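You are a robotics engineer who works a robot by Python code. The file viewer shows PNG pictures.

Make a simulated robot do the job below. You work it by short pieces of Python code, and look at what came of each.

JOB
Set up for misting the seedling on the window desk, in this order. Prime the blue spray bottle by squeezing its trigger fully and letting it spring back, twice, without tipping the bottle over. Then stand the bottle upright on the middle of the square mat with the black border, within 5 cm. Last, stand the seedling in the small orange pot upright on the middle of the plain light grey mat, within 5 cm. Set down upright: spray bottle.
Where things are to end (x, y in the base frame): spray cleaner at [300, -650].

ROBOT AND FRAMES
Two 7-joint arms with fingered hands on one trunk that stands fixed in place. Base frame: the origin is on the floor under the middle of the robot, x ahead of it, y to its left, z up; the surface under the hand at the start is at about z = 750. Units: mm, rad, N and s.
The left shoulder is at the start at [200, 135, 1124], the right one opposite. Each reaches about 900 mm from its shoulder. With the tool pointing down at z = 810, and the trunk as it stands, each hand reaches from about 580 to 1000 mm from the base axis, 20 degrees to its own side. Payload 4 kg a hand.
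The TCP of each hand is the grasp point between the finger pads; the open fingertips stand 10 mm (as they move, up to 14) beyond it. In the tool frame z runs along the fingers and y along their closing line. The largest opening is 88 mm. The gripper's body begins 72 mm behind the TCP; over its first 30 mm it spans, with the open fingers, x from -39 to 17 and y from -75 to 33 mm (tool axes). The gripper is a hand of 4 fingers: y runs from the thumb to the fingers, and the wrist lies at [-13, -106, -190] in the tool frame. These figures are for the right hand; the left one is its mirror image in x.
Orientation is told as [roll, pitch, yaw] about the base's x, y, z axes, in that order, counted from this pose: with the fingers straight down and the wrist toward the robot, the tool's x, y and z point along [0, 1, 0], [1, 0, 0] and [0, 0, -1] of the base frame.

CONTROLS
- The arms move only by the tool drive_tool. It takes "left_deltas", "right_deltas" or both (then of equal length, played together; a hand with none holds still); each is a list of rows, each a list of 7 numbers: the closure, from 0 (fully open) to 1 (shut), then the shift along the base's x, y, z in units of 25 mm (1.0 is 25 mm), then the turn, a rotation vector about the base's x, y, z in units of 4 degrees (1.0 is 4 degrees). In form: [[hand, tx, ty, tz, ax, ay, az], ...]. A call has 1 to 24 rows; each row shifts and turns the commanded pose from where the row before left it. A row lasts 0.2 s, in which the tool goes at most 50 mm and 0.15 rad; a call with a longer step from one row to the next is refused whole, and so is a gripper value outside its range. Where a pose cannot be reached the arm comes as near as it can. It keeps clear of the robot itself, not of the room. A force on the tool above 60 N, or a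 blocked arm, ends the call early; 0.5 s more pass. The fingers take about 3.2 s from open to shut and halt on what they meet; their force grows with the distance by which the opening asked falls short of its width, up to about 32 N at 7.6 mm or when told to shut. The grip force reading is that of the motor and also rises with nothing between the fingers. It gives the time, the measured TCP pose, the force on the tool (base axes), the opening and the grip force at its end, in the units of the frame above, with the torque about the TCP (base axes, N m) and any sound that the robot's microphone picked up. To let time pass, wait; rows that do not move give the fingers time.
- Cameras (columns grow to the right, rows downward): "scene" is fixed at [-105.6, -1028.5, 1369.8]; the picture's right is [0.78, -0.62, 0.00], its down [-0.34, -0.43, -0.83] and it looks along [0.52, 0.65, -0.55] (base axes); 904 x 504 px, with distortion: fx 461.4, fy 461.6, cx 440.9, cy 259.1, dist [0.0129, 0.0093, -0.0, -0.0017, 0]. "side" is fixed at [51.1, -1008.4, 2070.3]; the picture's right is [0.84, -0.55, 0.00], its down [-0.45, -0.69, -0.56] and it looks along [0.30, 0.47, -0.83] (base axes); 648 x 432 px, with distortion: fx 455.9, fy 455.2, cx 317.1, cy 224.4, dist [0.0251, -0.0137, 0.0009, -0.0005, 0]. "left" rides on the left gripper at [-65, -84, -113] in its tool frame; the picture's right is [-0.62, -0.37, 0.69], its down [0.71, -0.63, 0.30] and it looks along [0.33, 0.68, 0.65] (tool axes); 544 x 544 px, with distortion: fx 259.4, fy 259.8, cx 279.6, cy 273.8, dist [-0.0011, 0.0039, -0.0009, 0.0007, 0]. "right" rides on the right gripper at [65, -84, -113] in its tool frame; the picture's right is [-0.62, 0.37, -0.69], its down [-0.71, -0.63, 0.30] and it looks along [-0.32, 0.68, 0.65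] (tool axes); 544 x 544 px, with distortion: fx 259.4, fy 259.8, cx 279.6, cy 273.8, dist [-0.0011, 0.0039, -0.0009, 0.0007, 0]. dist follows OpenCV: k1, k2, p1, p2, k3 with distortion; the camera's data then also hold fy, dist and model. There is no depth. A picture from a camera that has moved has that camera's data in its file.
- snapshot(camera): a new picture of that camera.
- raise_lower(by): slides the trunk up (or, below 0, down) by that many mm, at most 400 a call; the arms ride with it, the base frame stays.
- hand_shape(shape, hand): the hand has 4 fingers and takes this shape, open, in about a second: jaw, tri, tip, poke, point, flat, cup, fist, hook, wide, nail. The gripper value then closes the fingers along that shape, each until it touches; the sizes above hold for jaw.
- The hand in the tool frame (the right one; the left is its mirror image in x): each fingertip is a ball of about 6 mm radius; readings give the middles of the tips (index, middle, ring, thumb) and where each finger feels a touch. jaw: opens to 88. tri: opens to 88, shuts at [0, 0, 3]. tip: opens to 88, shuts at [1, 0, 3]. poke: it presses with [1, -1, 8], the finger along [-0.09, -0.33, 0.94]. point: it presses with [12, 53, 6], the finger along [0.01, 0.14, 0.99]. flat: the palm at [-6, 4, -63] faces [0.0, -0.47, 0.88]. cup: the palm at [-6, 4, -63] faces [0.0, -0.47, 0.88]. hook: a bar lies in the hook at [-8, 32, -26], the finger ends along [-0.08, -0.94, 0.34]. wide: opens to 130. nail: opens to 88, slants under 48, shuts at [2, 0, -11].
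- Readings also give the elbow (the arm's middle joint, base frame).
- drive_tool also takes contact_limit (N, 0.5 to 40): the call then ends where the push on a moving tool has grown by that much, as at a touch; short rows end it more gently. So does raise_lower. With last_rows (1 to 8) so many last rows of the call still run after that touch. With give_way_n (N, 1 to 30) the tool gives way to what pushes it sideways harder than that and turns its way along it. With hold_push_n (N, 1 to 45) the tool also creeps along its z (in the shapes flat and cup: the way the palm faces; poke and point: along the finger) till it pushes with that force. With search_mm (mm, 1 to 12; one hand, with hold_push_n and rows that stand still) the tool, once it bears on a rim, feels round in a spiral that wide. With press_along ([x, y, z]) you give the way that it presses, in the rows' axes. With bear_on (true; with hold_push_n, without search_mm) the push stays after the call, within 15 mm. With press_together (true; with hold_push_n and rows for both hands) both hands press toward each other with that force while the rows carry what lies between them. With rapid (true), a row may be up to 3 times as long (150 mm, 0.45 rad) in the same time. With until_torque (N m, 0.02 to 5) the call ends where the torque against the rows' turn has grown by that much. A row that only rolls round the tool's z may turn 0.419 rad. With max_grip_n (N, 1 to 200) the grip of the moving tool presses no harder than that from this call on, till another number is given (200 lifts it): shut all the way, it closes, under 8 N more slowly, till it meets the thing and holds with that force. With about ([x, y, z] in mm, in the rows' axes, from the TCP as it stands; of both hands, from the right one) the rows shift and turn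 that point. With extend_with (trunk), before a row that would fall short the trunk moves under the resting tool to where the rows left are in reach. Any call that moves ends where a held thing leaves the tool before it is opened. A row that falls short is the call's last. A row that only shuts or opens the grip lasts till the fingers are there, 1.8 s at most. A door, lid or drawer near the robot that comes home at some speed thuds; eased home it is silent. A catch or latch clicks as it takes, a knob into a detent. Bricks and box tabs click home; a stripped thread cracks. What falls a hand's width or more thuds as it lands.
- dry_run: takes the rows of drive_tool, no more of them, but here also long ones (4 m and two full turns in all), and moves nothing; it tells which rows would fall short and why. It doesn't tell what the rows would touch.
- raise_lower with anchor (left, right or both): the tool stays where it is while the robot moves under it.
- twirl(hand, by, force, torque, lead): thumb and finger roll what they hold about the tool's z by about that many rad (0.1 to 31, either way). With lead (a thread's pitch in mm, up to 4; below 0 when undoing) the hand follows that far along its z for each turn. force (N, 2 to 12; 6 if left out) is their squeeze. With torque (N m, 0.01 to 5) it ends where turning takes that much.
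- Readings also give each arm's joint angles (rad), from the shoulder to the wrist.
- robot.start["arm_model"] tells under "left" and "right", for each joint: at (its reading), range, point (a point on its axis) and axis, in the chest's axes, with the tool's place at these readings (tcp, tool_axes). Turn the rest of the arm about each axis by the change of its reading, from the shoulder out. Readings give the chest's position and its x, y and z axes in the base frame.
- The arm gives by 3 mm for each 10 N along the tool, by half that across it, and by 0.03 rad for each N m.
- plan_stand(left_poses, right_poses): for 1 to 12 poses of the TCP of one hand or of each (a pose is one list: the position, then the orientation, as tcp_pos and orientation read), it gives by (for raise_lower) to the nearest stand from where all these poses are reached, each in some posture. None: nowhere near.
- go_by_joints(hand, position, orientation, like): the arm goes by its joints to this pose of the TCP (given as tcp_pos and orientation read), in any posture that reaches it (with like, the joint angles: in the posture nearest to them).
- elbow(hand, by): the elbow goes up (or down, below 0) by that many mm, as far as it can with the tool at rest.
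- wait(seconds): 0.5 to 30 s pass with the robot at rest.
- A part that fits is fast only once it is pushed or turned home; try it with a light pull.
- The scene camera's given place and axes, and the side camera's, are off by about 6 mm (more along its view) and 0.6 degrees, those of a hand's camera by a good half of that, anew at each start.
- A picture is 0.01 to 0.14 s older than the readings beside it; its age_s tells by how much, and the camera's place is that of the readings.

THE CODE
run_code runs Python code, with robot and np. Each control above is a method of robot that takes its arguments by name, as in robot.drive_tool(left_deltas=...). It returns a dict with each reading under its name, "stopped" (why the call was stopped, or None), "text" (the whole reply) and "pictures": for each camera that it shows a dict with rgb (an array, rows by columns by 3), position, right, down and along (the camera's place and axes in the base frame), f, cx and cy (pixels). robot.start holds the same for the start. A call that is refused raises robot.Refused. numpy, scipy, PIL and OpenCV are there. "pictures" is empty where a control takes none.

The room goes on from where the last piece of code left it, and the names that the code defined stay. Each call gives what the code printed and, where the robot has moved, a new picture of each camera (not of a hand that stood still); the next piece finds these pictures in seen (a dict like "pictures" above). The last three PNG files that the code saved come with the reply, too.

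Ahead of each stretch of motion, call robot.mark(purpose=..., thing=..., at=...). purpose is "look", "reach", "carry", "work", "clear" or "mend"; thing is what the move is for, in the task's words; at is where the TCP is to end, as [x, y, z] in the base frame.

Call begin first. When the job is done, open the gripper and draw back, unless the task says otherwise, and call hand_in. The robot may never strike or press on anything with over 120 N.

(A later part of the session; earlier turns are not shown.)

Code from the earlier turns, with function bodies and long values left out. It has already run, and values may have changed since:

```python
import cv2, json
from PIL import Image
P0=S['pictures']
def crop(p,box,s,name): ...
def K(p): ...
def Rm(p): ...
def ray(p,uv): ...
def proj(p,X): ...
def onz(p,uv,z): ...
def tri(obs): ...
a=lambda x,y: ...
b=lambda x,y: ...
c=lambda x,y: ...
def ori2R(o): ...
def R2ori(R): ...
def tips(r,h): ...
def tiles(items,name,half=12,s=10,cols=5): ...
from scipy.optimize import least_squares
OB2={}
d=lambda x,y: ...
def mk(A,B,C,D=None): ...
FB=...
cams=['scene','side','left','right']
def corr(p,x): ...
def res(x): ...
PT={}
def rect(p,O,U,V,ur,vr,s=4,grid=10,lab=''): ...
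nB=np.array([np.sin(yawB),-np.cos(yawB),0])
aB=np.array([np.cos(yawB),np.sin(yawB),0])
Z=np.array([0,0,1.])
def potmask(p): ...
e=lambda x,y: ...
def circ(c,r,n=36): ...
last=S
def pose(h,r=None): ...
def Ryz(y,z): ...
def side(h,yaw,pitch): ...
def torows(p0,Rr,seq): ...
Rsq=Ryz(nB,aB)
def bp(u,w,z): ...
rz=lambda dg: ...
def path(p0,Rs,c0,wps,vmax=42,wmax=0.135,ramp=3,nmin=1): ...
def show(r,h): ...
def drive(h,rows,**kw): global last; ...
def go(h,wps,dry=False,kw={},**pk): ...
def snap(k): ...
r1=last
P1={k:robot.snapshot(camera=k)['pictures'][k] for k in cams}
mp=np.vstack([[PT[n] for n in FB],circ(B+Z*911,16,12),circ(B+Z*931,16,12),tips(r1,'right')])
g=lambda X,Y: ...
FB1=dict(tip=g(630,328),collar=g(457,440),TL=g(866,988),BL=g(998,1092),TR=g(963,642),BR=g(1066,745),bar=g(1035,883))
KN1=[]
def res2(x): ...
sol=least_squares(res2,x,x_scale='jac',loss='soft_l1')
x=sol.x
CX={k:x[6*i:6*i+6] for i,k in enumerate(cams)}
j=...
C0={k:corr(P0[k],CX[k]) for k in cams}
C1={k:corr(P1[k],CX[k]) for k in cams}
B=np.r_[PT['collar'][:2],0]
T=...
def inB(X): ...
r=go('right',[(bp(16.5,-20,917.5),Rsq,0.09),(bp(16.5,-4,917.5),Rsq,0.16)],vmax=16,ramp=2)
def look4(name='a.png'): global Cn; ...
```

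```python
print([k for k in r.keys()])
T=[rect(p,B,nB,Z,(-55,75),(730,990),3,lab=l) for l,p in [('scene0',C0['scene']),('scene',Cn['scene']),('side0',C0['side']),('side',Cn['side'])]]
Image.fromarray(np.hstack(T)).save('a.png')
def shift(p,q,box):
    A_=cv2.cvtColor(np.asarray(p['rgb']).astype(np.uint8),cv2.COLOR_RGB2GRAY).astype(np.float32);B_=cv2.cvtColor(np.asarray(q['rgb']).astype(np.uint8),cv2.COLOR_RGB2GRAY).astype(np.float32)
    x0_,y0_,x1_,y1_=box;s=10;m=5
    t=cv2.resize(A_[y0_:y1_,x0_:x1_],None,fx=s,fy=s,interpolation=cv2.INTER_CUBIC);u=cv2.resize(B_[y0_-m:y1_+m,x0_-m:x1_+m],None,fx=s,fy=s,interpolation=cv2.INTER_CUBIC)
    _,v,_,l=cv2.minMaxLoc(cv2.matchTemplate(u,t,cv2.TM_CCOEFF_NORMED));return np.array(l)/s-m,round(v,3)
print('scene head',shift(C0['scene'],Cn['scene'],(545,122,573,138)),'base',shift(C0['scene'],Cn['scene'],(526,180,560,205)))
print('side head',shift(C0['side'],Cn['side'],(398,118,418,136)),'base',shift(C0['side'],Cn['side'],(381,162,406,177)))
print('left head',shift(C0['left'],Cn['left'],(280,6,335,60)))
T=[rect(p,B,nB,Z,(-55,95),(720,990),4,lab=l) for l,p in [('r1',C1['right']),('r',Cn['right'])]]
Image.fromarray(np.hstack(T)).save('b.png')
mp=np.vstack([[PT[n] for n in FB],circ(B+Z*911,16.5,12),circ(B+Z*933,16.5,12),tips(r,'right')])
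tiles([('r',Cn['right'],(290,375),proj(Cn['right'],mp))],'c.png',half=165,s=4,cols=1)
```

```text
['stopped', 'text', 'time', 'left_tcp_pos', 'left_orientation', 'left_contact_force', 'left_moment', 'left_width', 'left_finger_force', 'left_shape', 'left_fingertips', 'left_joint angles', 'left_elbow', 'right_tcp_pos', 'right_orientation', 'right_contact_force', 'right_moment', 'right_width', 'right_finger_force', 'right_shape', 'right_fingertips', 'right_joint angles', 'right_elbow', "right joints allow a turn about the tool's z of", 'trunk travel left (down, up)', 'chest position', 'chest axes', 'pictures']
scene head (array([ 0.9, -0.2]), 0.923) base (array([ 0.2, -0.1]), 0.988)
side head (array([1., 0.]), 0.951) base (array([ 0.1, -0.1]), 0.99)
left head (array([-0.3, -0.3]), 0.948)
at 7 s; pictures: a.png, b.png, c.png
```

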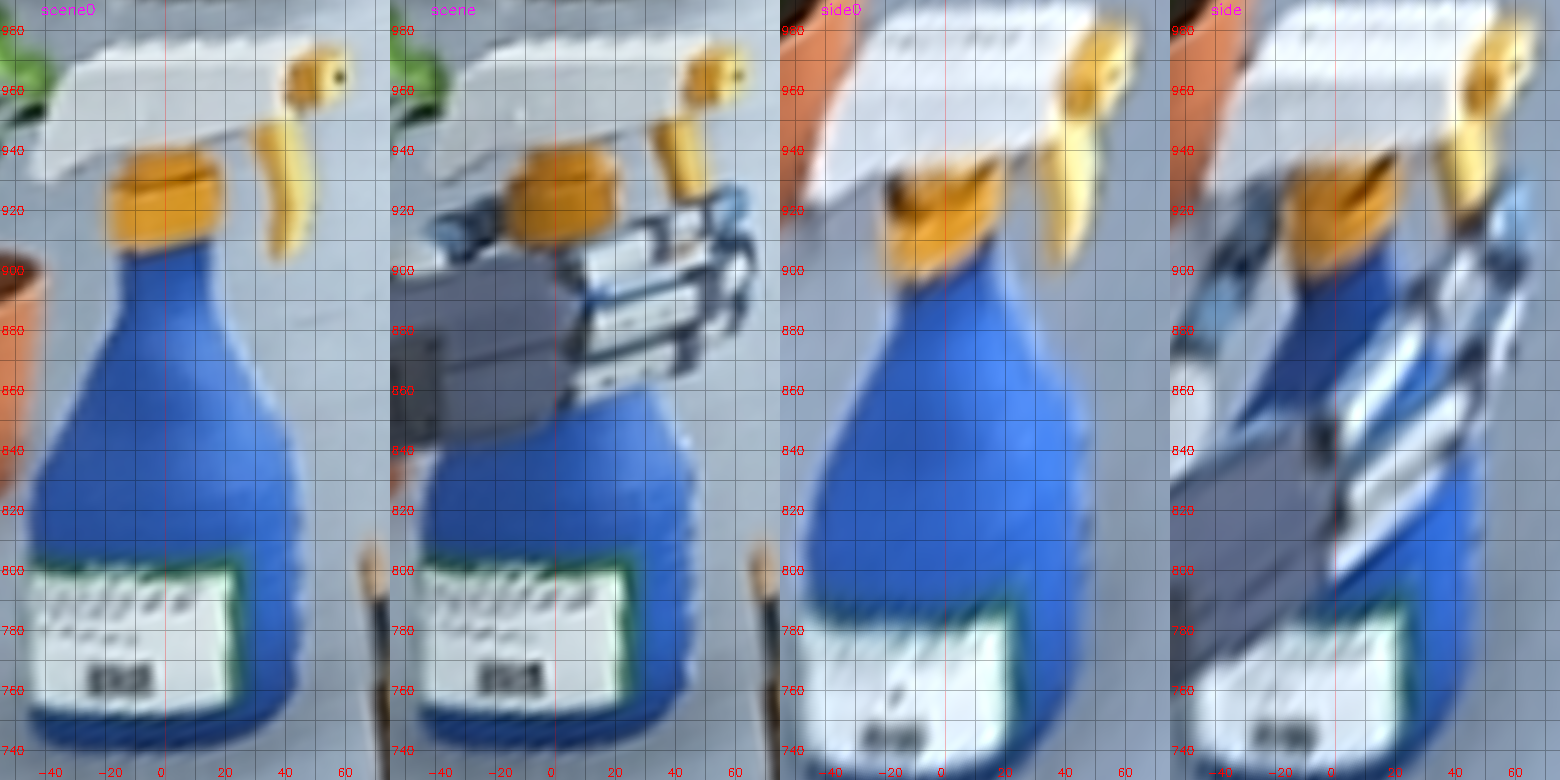

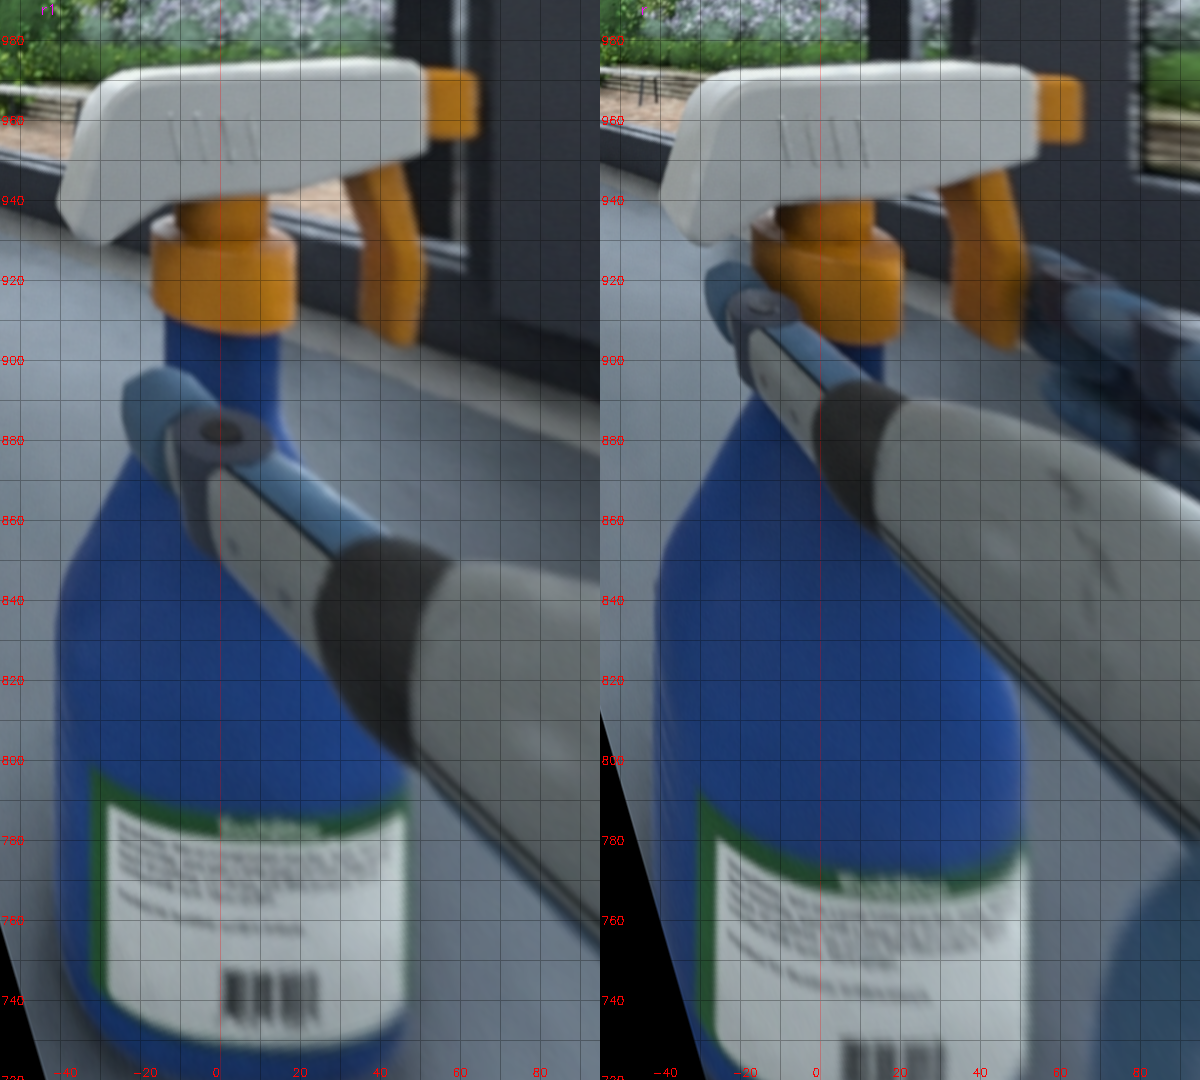

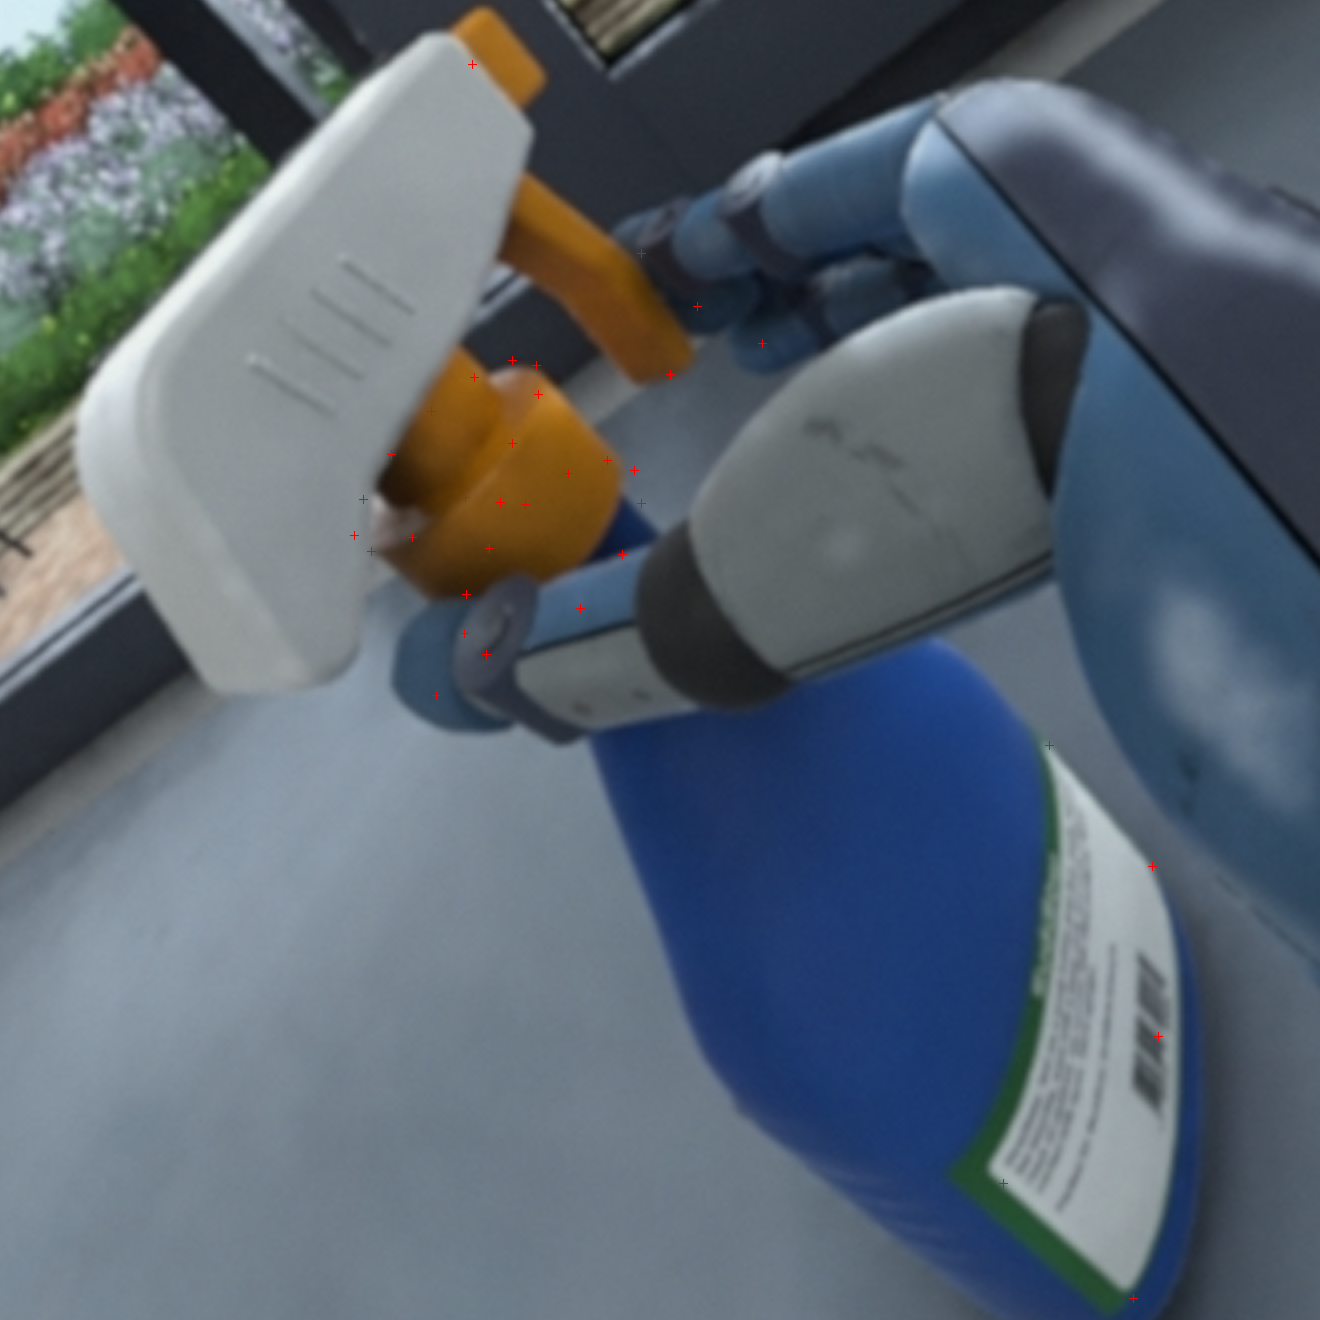

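```python
def row(width,du=0,dw=0,dz=0): return [float(1-width/88)]+[float(v) for v in (nB*du+aB*dw+Z*dz)/25]+[0.,0.,0.]
robot.mark(purpose='work',thing='spray bottle trigger, first squeeze',at=[float(v) for v in bp(8,-4,917)])
r=drive('right',[row(70,-3,0,1),row(66,-1.5),row(62,-1),row(58,-1),row(54,-.5)])
show(r,'right');print(inB(tips(r,'right')),inB(pose('right')[0]))
look4()
def sh():
    print('scene head',shift(C0['scene'],Cn['scene'],(545,122,573,136)),'base',shift(C0['scene'],Cn['scene'],(526,180,560,205)))
    print('side head',shift(C0['side'],Cn['side'],(398,118,418,136)),'base',shift(C0['side'],Cn['side'],(381,162,406,177)))
    print('left head',shift(C0['left'],Cn['left'],(280,6,320,60)))
sh()
```

```text
stopped: None
time: 8.2
right_tcp_pos: [906.2, -211.5, 916.6]
right_orientation: [1.565, 0.008, -1.403]
right_contact_force: [0.5, 0.0, -0.6]
right_moment: [0.03, 0.05, 0.01]
right_width: 42.5
right_finger_force: 6.1
right_shape: jaw
right_fingertips: [[4.0, 34.2, 4.4], [-10.1, 27.9, 3.4], [-23.3, 27.1, 0.0], [-0.2, -24.7, 3.4]]
right_touch: [[5.8, 31.5, 3.7], [-7.8, 25.0, 2.4], -, [1.6, -20.7, 3.6]]
right_joint angles: [0.719, 1.765, 1.171, 1.518, 2.875, 1.37, -2.728]
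right_elbow: [487.6, -342.2, 1039.8]
right joints allow a turn about the tool's z of: [0.175, -1.745]
trunk travel left (down, up): [-579.0, 191.0]
chest position: [202.5, 1.2, 1123.4]
heard: click
[[ 40.65  -0.48 920.3 ]
 [ 34.24  -1.56 906.26]
 [ 33.33  -5.04 893.08]
 [-18.28  -1.52 916.58]] [[  6.42  -4.91 916.6 ]]
scene head (array([ 0.8, -0.5]), 0.869) base (array([2.9, 0.9]), 0.949)
side head (array([0.9, 0.3]), 0.946) base (array([1.9, 1.7]), 0.971)
left head (array([ 0.9, -2.3]), 0.933)
at 8 s; pictures: scene, right, side, a.png
```

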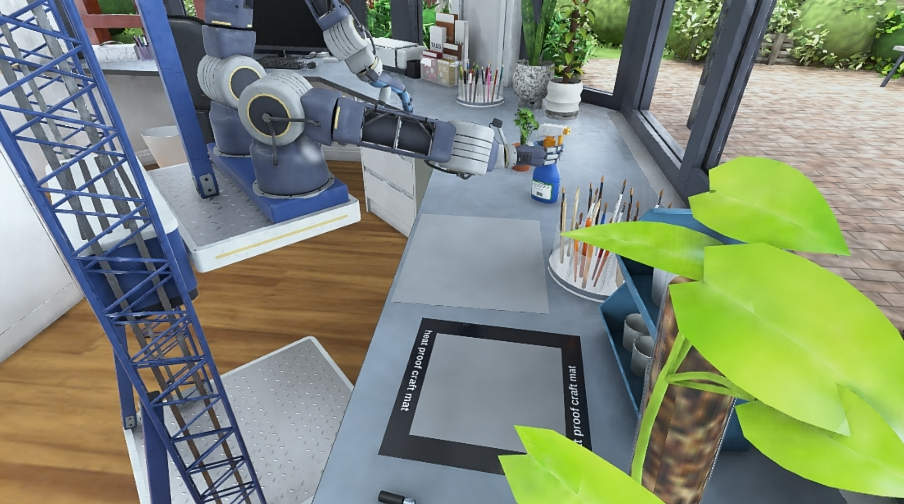

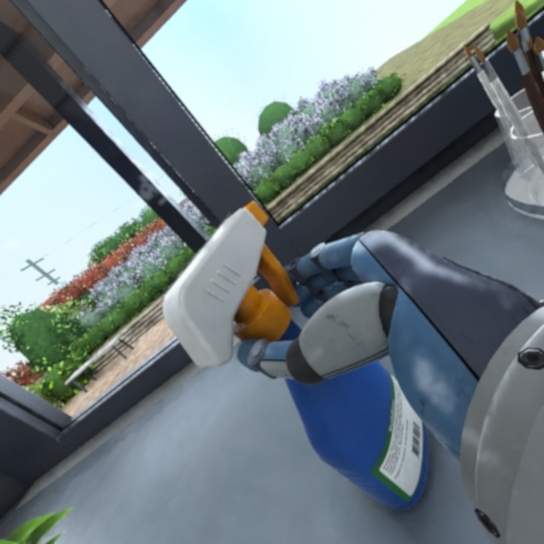

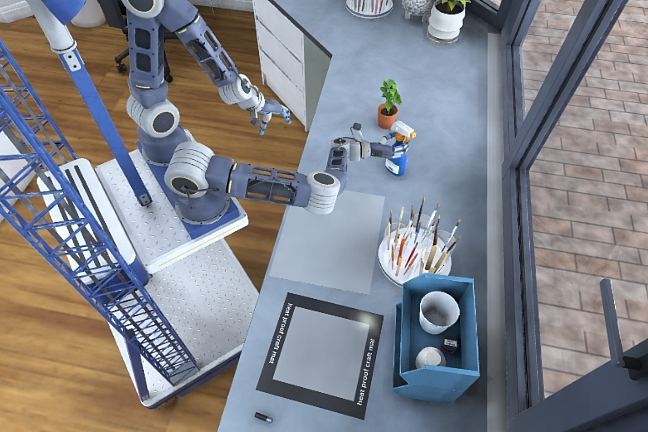

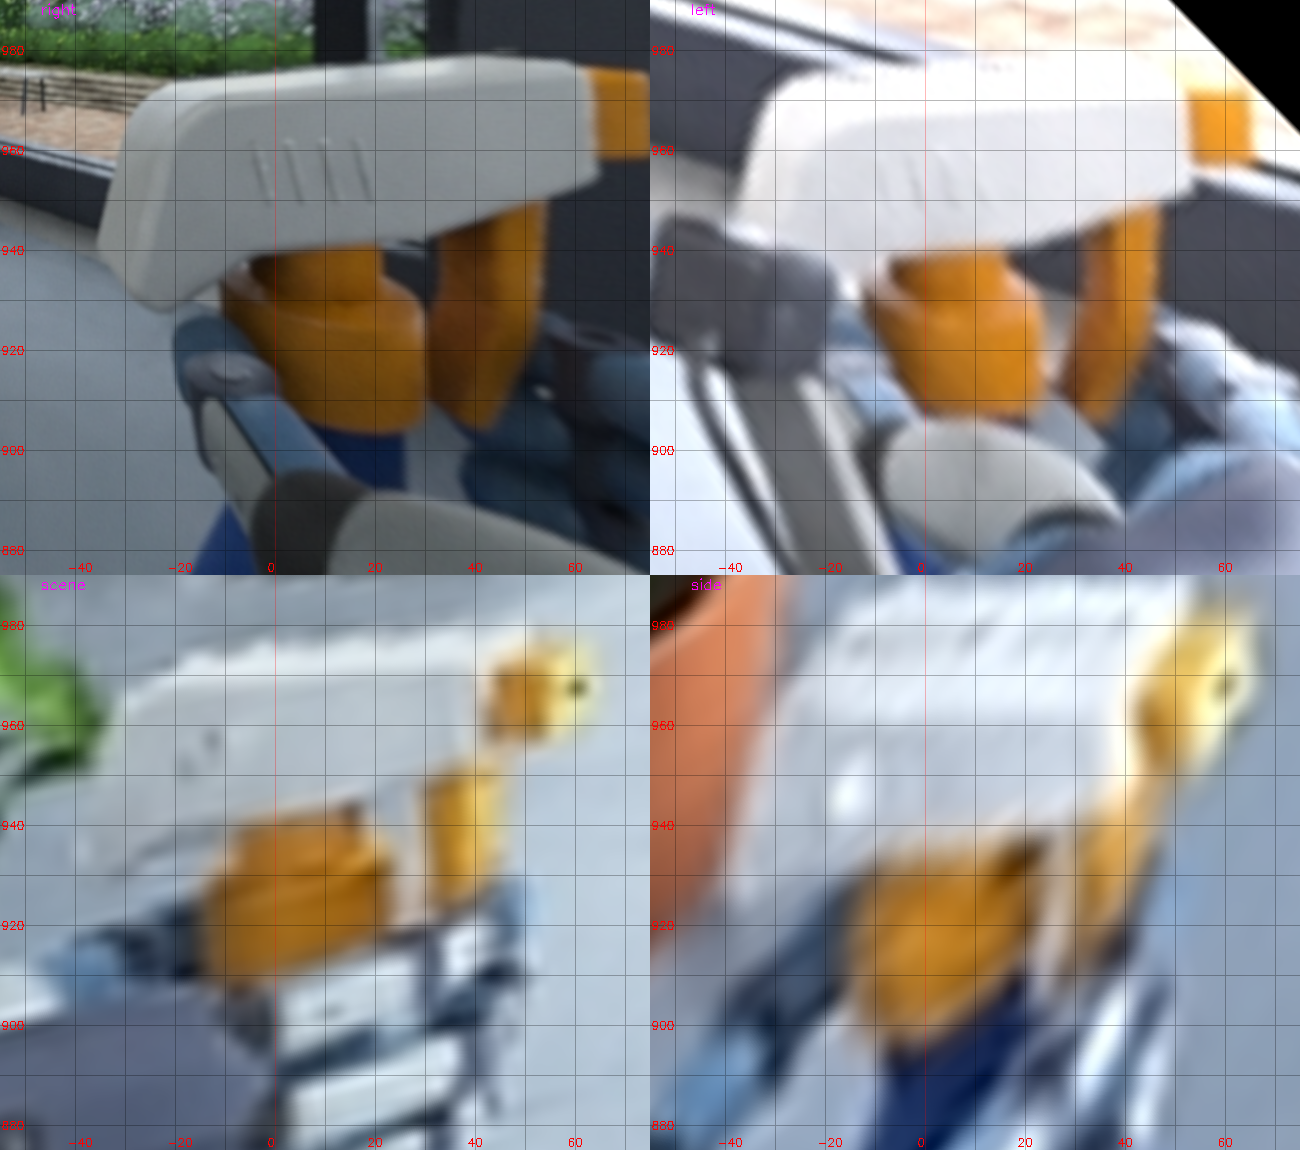

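```python
Csq1=Cn
r=drive('right',[row(38),row(38)],max_grip_n=14)
show(r,'right');print(inB(tips(r,'right')),inB(pose('right')[0]))
look4();sh()
```

```text
stopped: None
time: 8.9
right_tcp_pos: [906.2, -211.4, 916.4]
right_orientation: [1.565, 0.008, -1.403]
right_contact_force: [-0.1, 0.2, 0.6]
right_mean force: [-0.1, -0.01, -0.31]
right_moment: [0.1, 0.02, 0.01]
right_width: 43.8
right_finger_force: 13.7
right_shape: jaw
right_fingertips: [[4.0, 34.4, 2.9], [-9.6, 27.8, 3.6], [-22.2, 26.5, 0.2], [-0.2, -24.7, 3.4]]
right_touch: [[6.1, 31.1, 4.0], [-7.9, 24.8, 2.7], -, [1.4, -20.8, 2.9]]
right_joint angles: [0.719, 1.765, 1.171, 1.518, 2.875, 1.37, -2.728]
right_elbow: [487.6, -342.2, 1039.8]
right joints allow a turn about the tool's z of: [0.175, -1.745]
trunk travel left (down, up): [-579.0, 191.0]
chest position: [202.5, 1.2, 1123.4]
[[ 40.75  -1.96 920.11]
 [ 34.04  -1.34 906.56]
 [ 32.64  -4.82 893.99]
 [-18.38  -1.5  916.38]] [[  6.32  -4.89 916.4 ]]
scene head (array([ 0.4, -0.6]), 0.854) base (array([2.7, 0.8]), 0.949)
side head (array([0.3, 0. ]), 0.963) base (array([1.7, 1.6]), 0.971)
left head (array([ 0.7, -2.3]), 0.925)
at 9 s; pictures: scene, side, a.png
```

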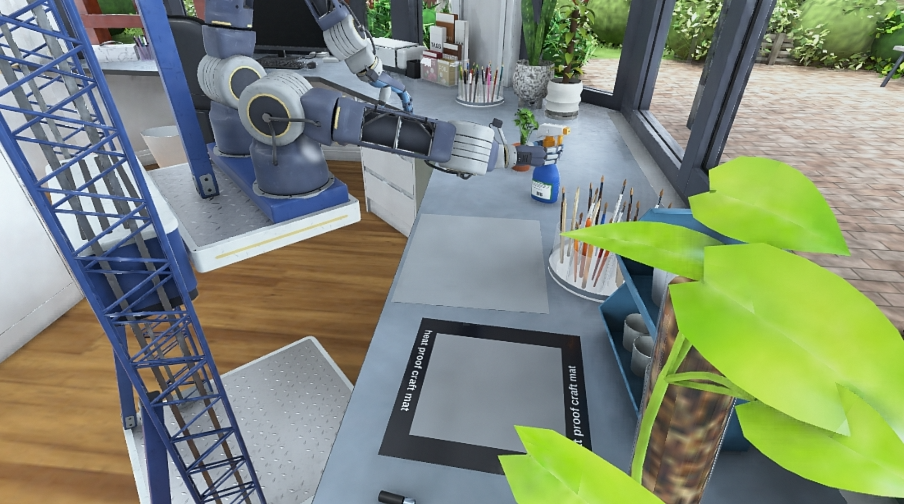

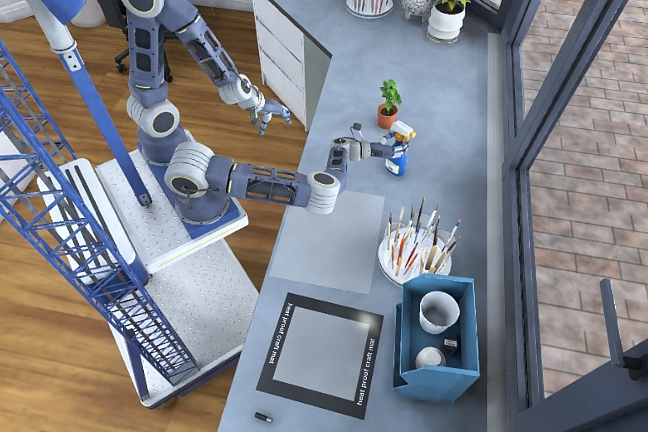

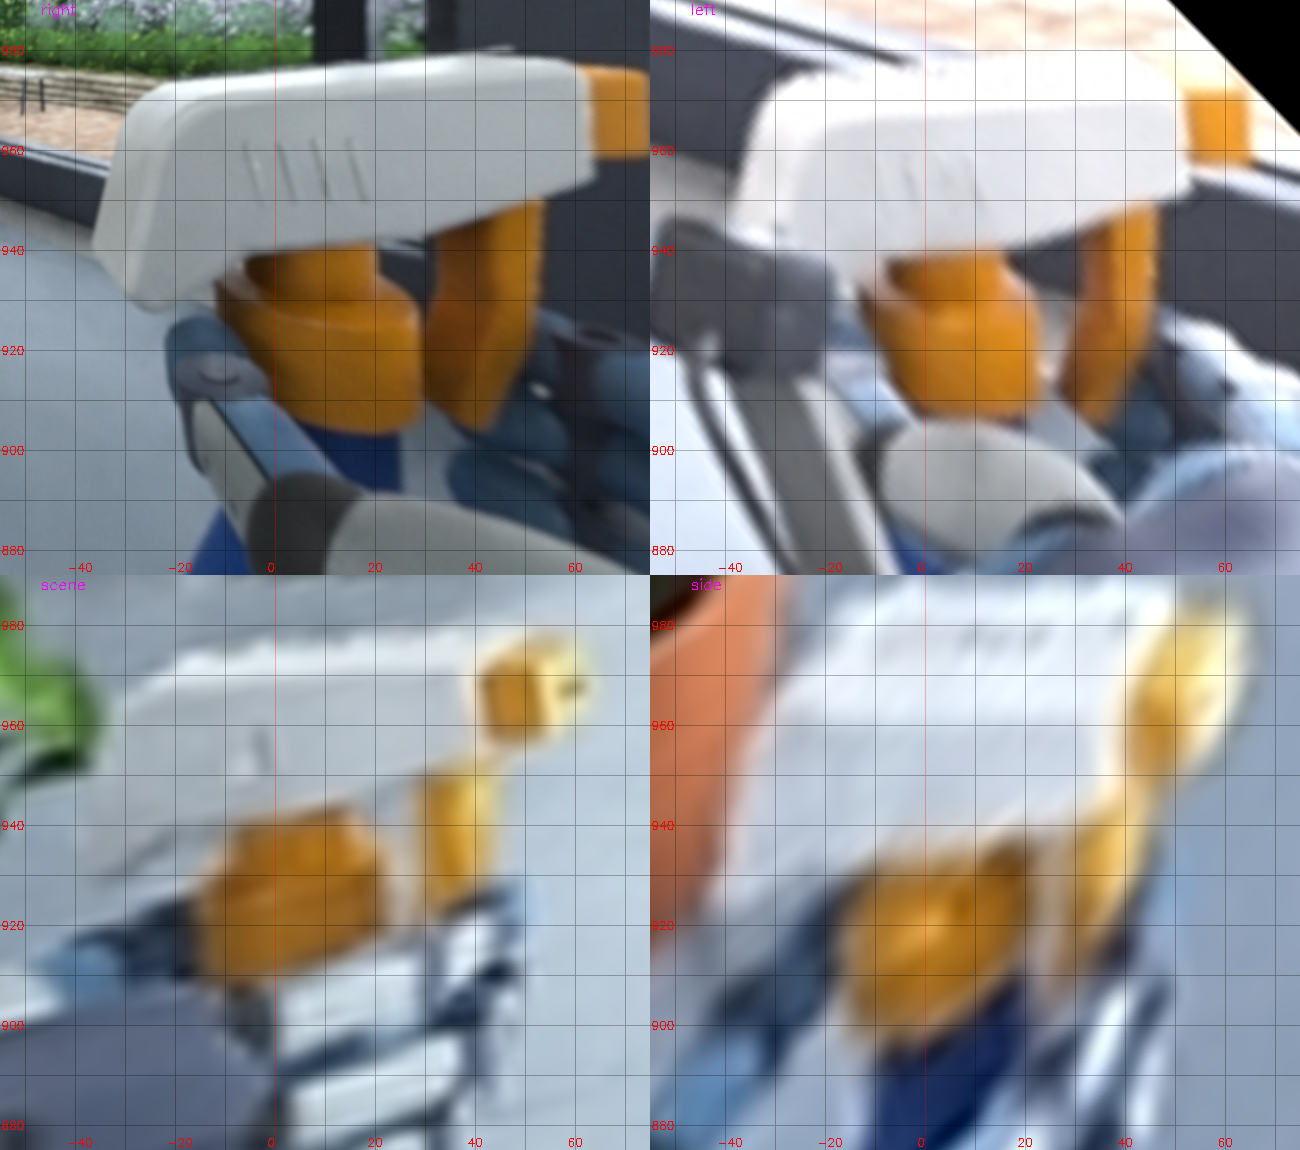

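```python
Csq1b=Cn
robot.mark(purpose='work',thing='spray bottle trigger, let it spring back',at=[float(v) for v in bp(24,-5,917)])
r=drive('right',[row(50,1.5),row(55,2.5),row(60,2.5),row(65,2.7),row(70,2.8),row(74,2.8),row(78,2.7)])
show(r,'right');print(inB(tips(r,'right')),inB(pose('right')[0]))
def look4(name='a.png',ur=(-40,90)):
    global Cn
    Cn={k:snap(k) for k in cams}
    T=[rect(Cn[k],B,nB,Z,ur,(875,990),5,lab=k) for k in ['right','left','scene','side']]
    Image.fromarray(np.vstack([np.hstack(T[:2]),np.hstack(T[2:])])).save(name)
look4();sh()
```

```text
stopped: None
time: 10.7
right_tcp_pos: [909.2, -231.8, 917.5]
right_orientation: [1.565, 0.003, -1.403]
right_contact_force: [-1.0, -0.3, 0.5]
right_moment: [-0.01, -0.01, 0.0]
right_width: 81.1
right_finger_force: 0.1
right_shape: jaw
right_fingertips: [[4.5, 44.2, 3.2], [-8.9, 45.9, 3.9], [-23.1, 45.6, 0.7], [0.0, -44.7, 2.8]]
right_joint angles: [0.749, 1.772, 1.175, 1.501, 2.854, 1.33, -2.728]
right_elbow: [478.9, -349.4, 1035.5]
right joints allow a turn about the tool's z of: [0.175, -1.745]
trunk travel left (down, up): [-579.0, 191.0]
chest position: [201.5, 0.2, 1124.6]
[[ 71.15  -2.1  921.85]
 [ 72.81  -1.48 908.44]
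 [ 72.47  -4.76 894.26]
 [-17.76  -2.55 917.62]] [[ 26.94  -5.34 917.5 ]]
scene head (array([3.8, 1. ]), 0.829) base (array([3.4, 1.5]), 0.948)
side head (array([2.6, 2.2]), 0.93) base (array([2.1, 2.1]), 0.975)
left head (array([ 4.5, -5. ]), 0.838)
at 11 s; pictures: scene, right, side, a.png
```

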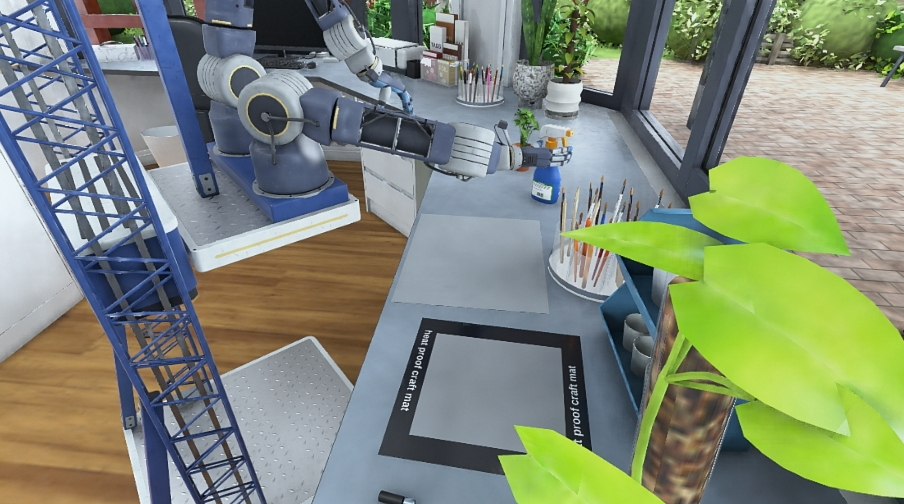

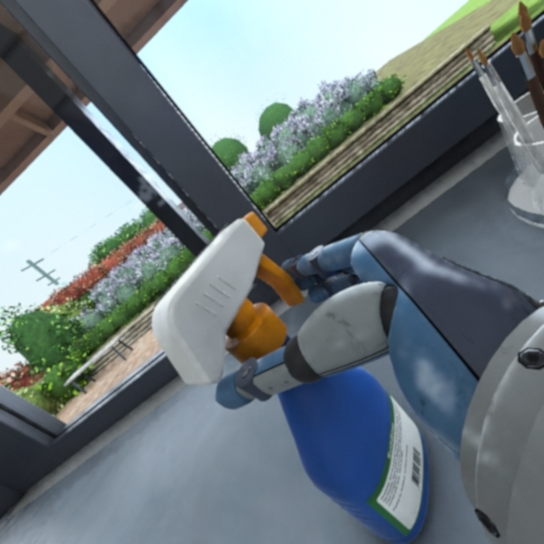

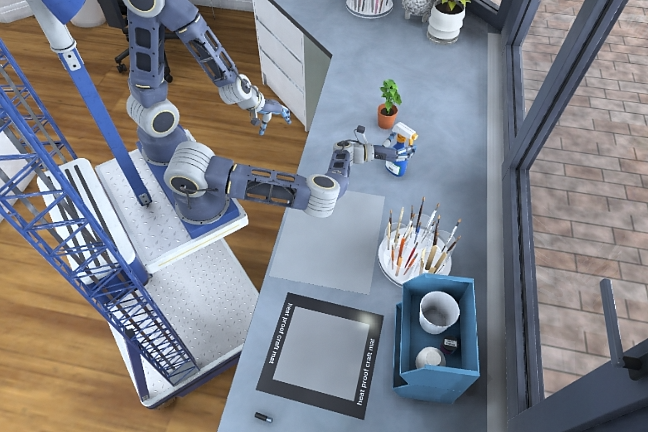

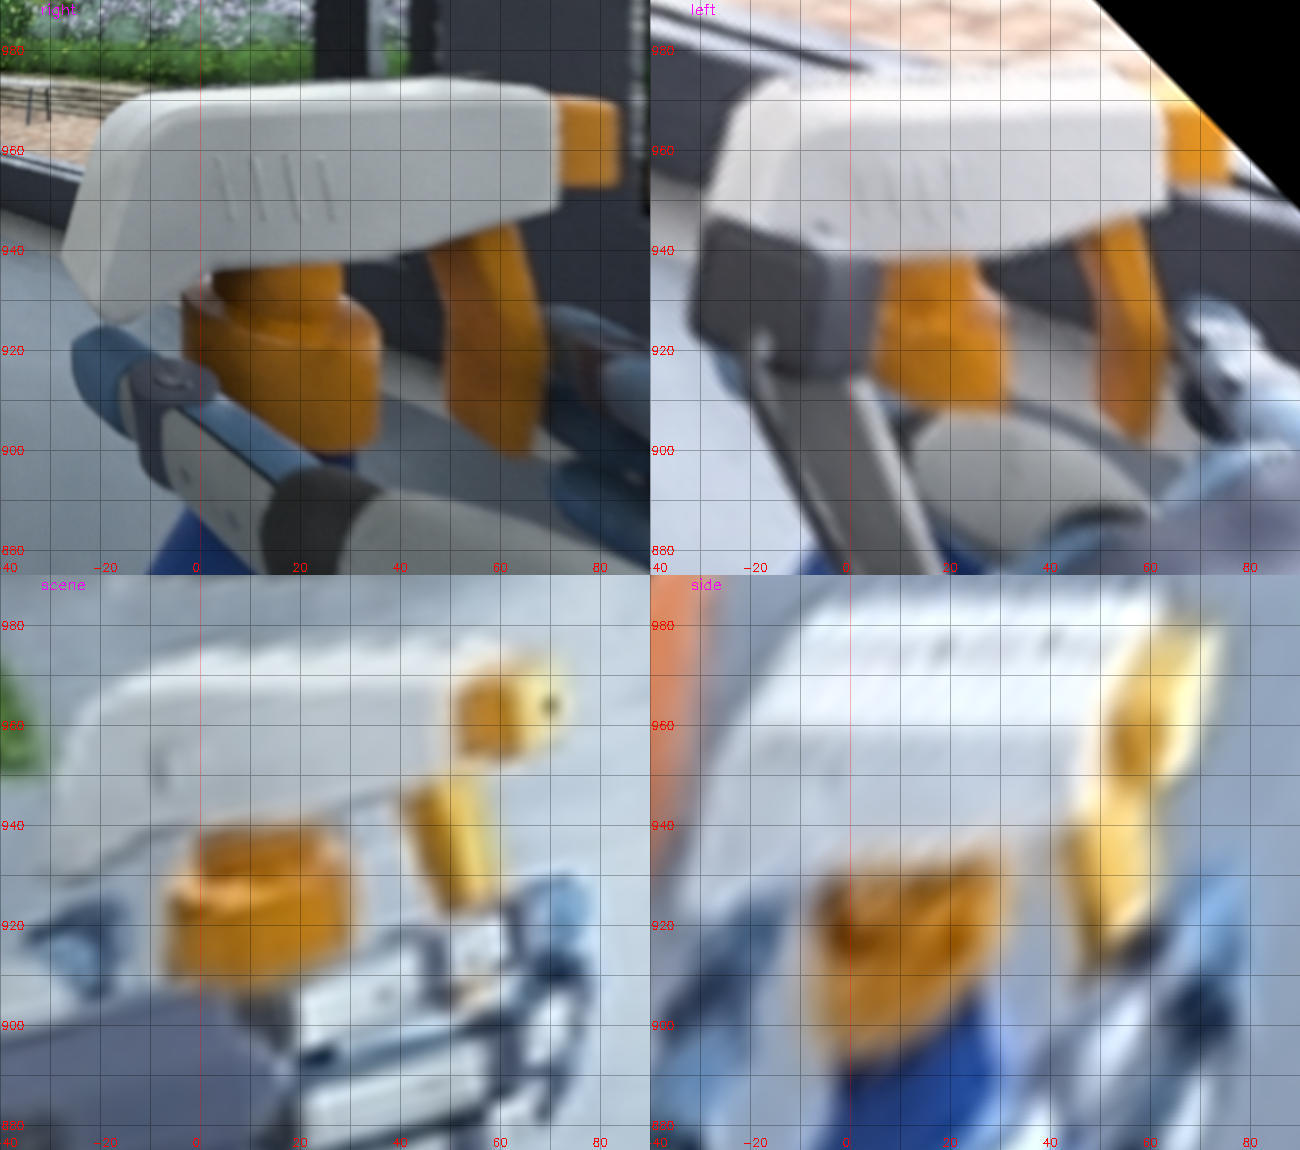

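```python
robot.mark(purpose='work',thing='spray bottle trigger, second squeeze',at=[float(v) for v in bp(16,-5,917.5)])
r=drive('right',[row(74,-.5,0,.5),row(70,-1.5),row(66,-2),row(62,-2),row(57,-2),row(52,-1.5),row(46,-.5),row(38),row(38)],max_grip_n=14)
show(r,'right');print(inB(tips(r,'right')),inB(pose('right')[0]))
look4()
```

```text
stopped: stopped in row 5 (right hand): the held thing left the tool; the commanded pose is now the measured one
time: 12.6
right_tcp_pos: [907.7, -223.1, 919.0]
right_orientation: [1.565, 0.003, -1.401]
right_contact_force: [0.2, -1.5, 0.0]
right_moment: [-0.01, -0.01, -0.01]
right_width: 71.5
right_finger_force: 8.8
right_shape: jaw
right_fingertips: [[5.6, 41.1, 4.8], [-9.1, 38.5, 3.5], [-23.2, 38.5, 0.3], [0.4, -33.7, 4.4]]
right_touch: [[6.1, 34.1, -2.7], [-7.9, 32.7, 2.7], -, -]
right_joint angles: [0.737, 1.772, 1.176, 1.506, 2.859, 1.344, -2.731]
right_elbow: [483.4, -345.7, 1037.6]
right joints allow a turn about the tool's z of: [0.175, -1.745]
trunk travel left (down, up): [-580.0, 190.0]
chest position: [201.5, 0.2, 1124.6]
stopped in row 5 (right hand): the held thing left the tool; the commanded pose is now the measured one
[[ 59.21  -0.44 924.45]
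 [ 56.57  -1.83 909.76]
 [ 56.54  -5.11 895.68]
 [-15.6   -1.04 919.48]] [[ 18.11  -5.37 919.  ]]
at 13 s; pictures: scene, right, side, a.png
```

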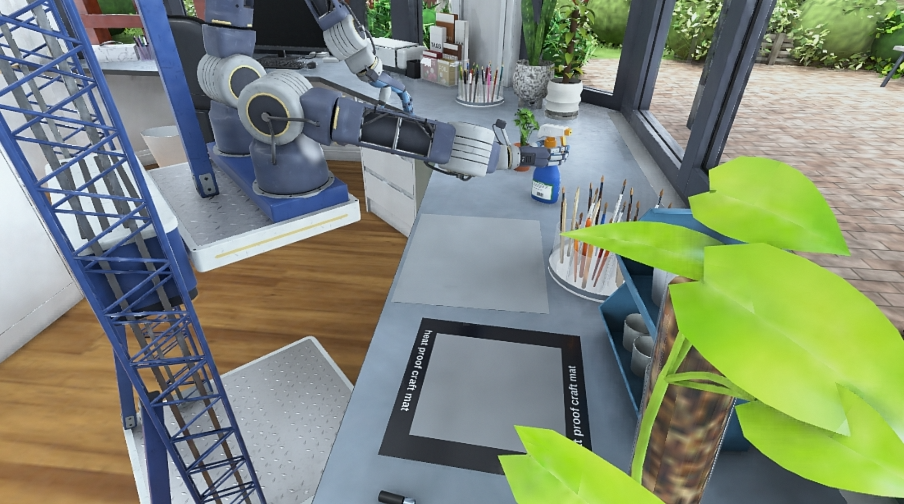

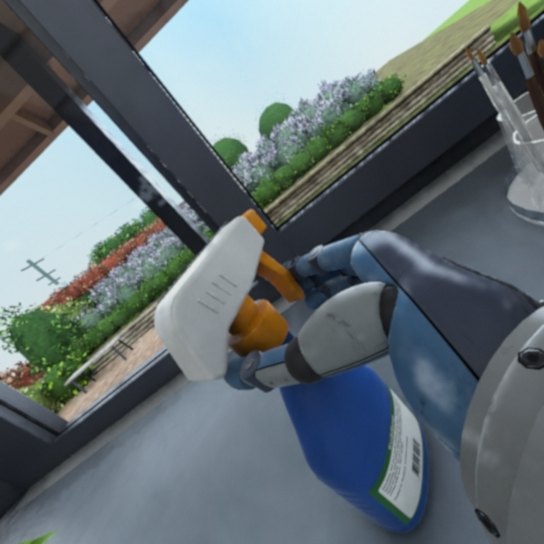

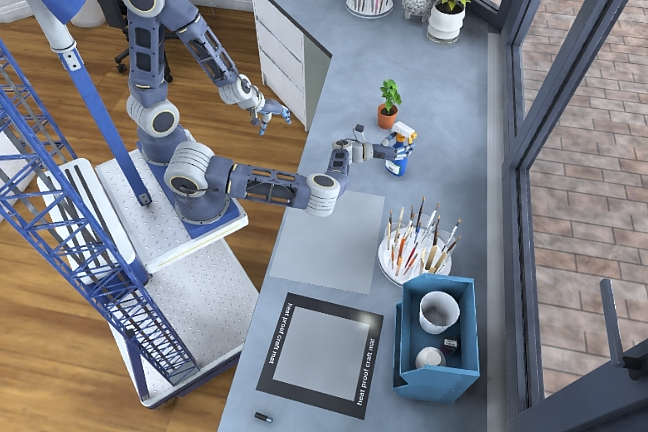

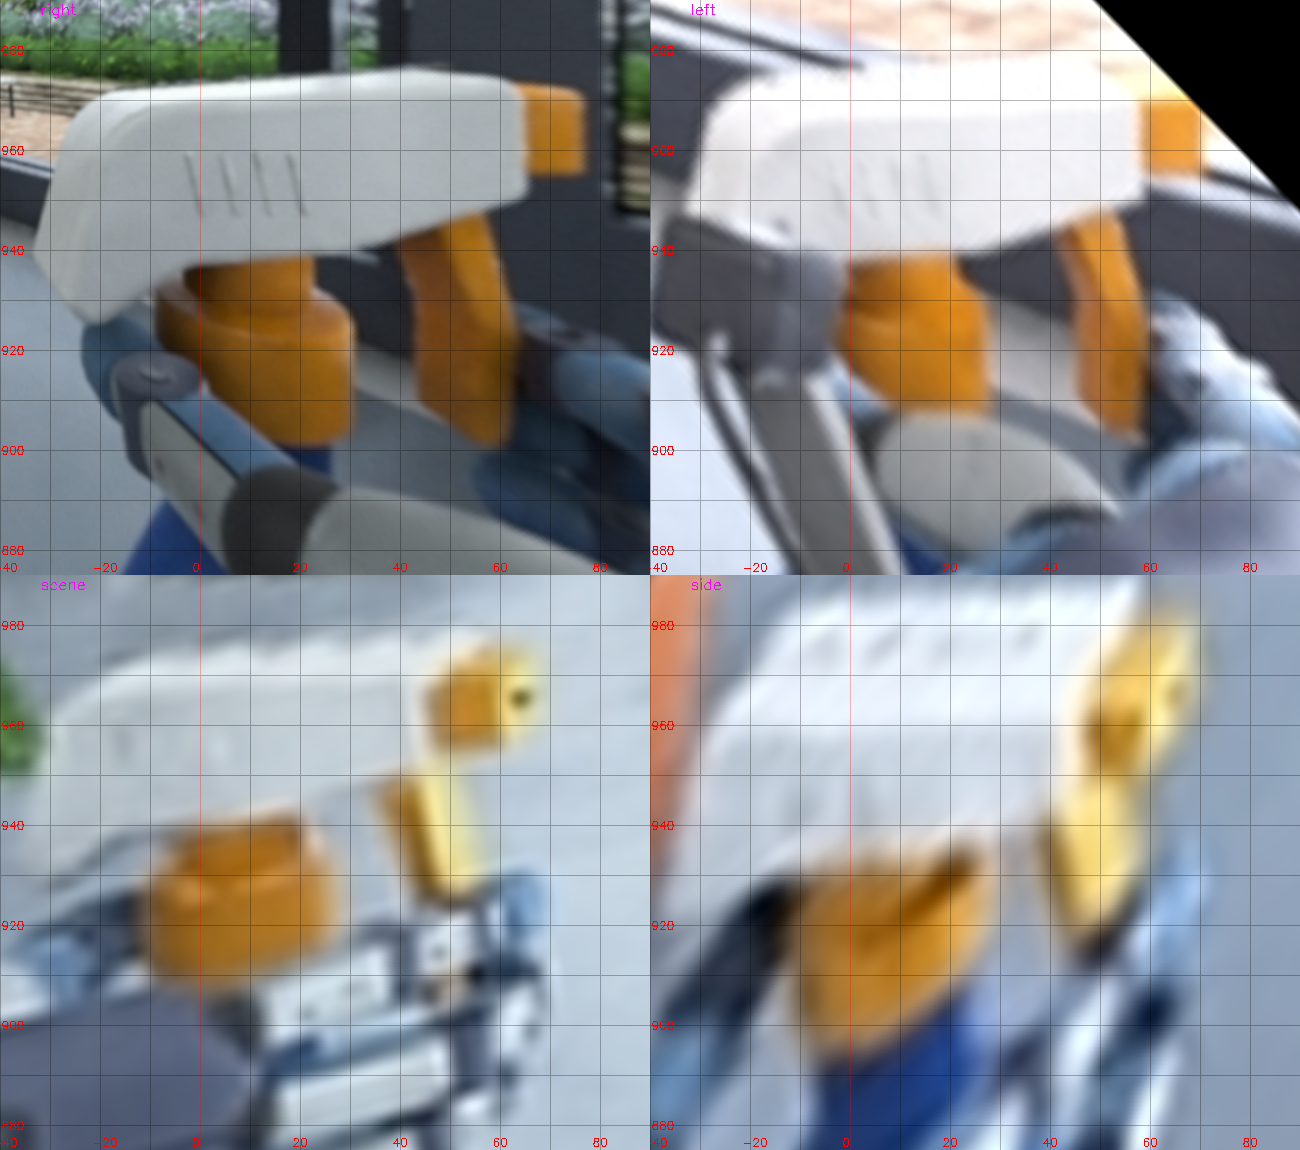

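```python
r=drive('right',[row(52),row(46),row(38),row(38)],max_grip_n=14)
show(r,'right');print(inB(tips(r,'right')),inB(pose('right')[0]))
look4()
```

```text
stopped: None
time: 14.5
right_tcp_pos: [909.2, -224.3, 919.3]
right_orientation: [1.565, 0.009, -1.404]
right_contact_force: [-0.7, -0.3, 0.0]
right_mean force: [0.13, 0.1, 0.01]
right_moment: [0.12, 0.05, -0.01]
right_width: 43.4
right_finger_force: 14.0
right_shape: jaw
right_fingertips: [[3.1, 32.9, 3.3], [-8.9, 28.1, 3.4], [-23.1, 25.9, 0.1], [0.1, -26.1, 1.9]]
right_touch: [[6.2, 30.0, 3.2], [-6.7, 24.0, 2.8], -, [0.4, -22.1, 2.0]]
right_joint angles: [0.74, 1.772, 1.178, 1.51, 2.862, 1.344, -2.731]
right_elbow: [480.3, -344.8, 1038.8]
right joints allow a turn about the tool's z of: [0.175, -1.745]
trunk travel left (down, up): [-580.0, 190.0]
chest position: [201.6, 0.2, 1124.6]
heard: click
[[ 52.47  -0.79 922.08]
 [ 47.56  -0.76 910.13]
 [ 45.23  -4.14 895.97]
 [ -6.55  -2.17 919.62]] [[ 19.54  -4.09 919.3 ]]
at 15 s; pictures: scene, right, side, a.png
```

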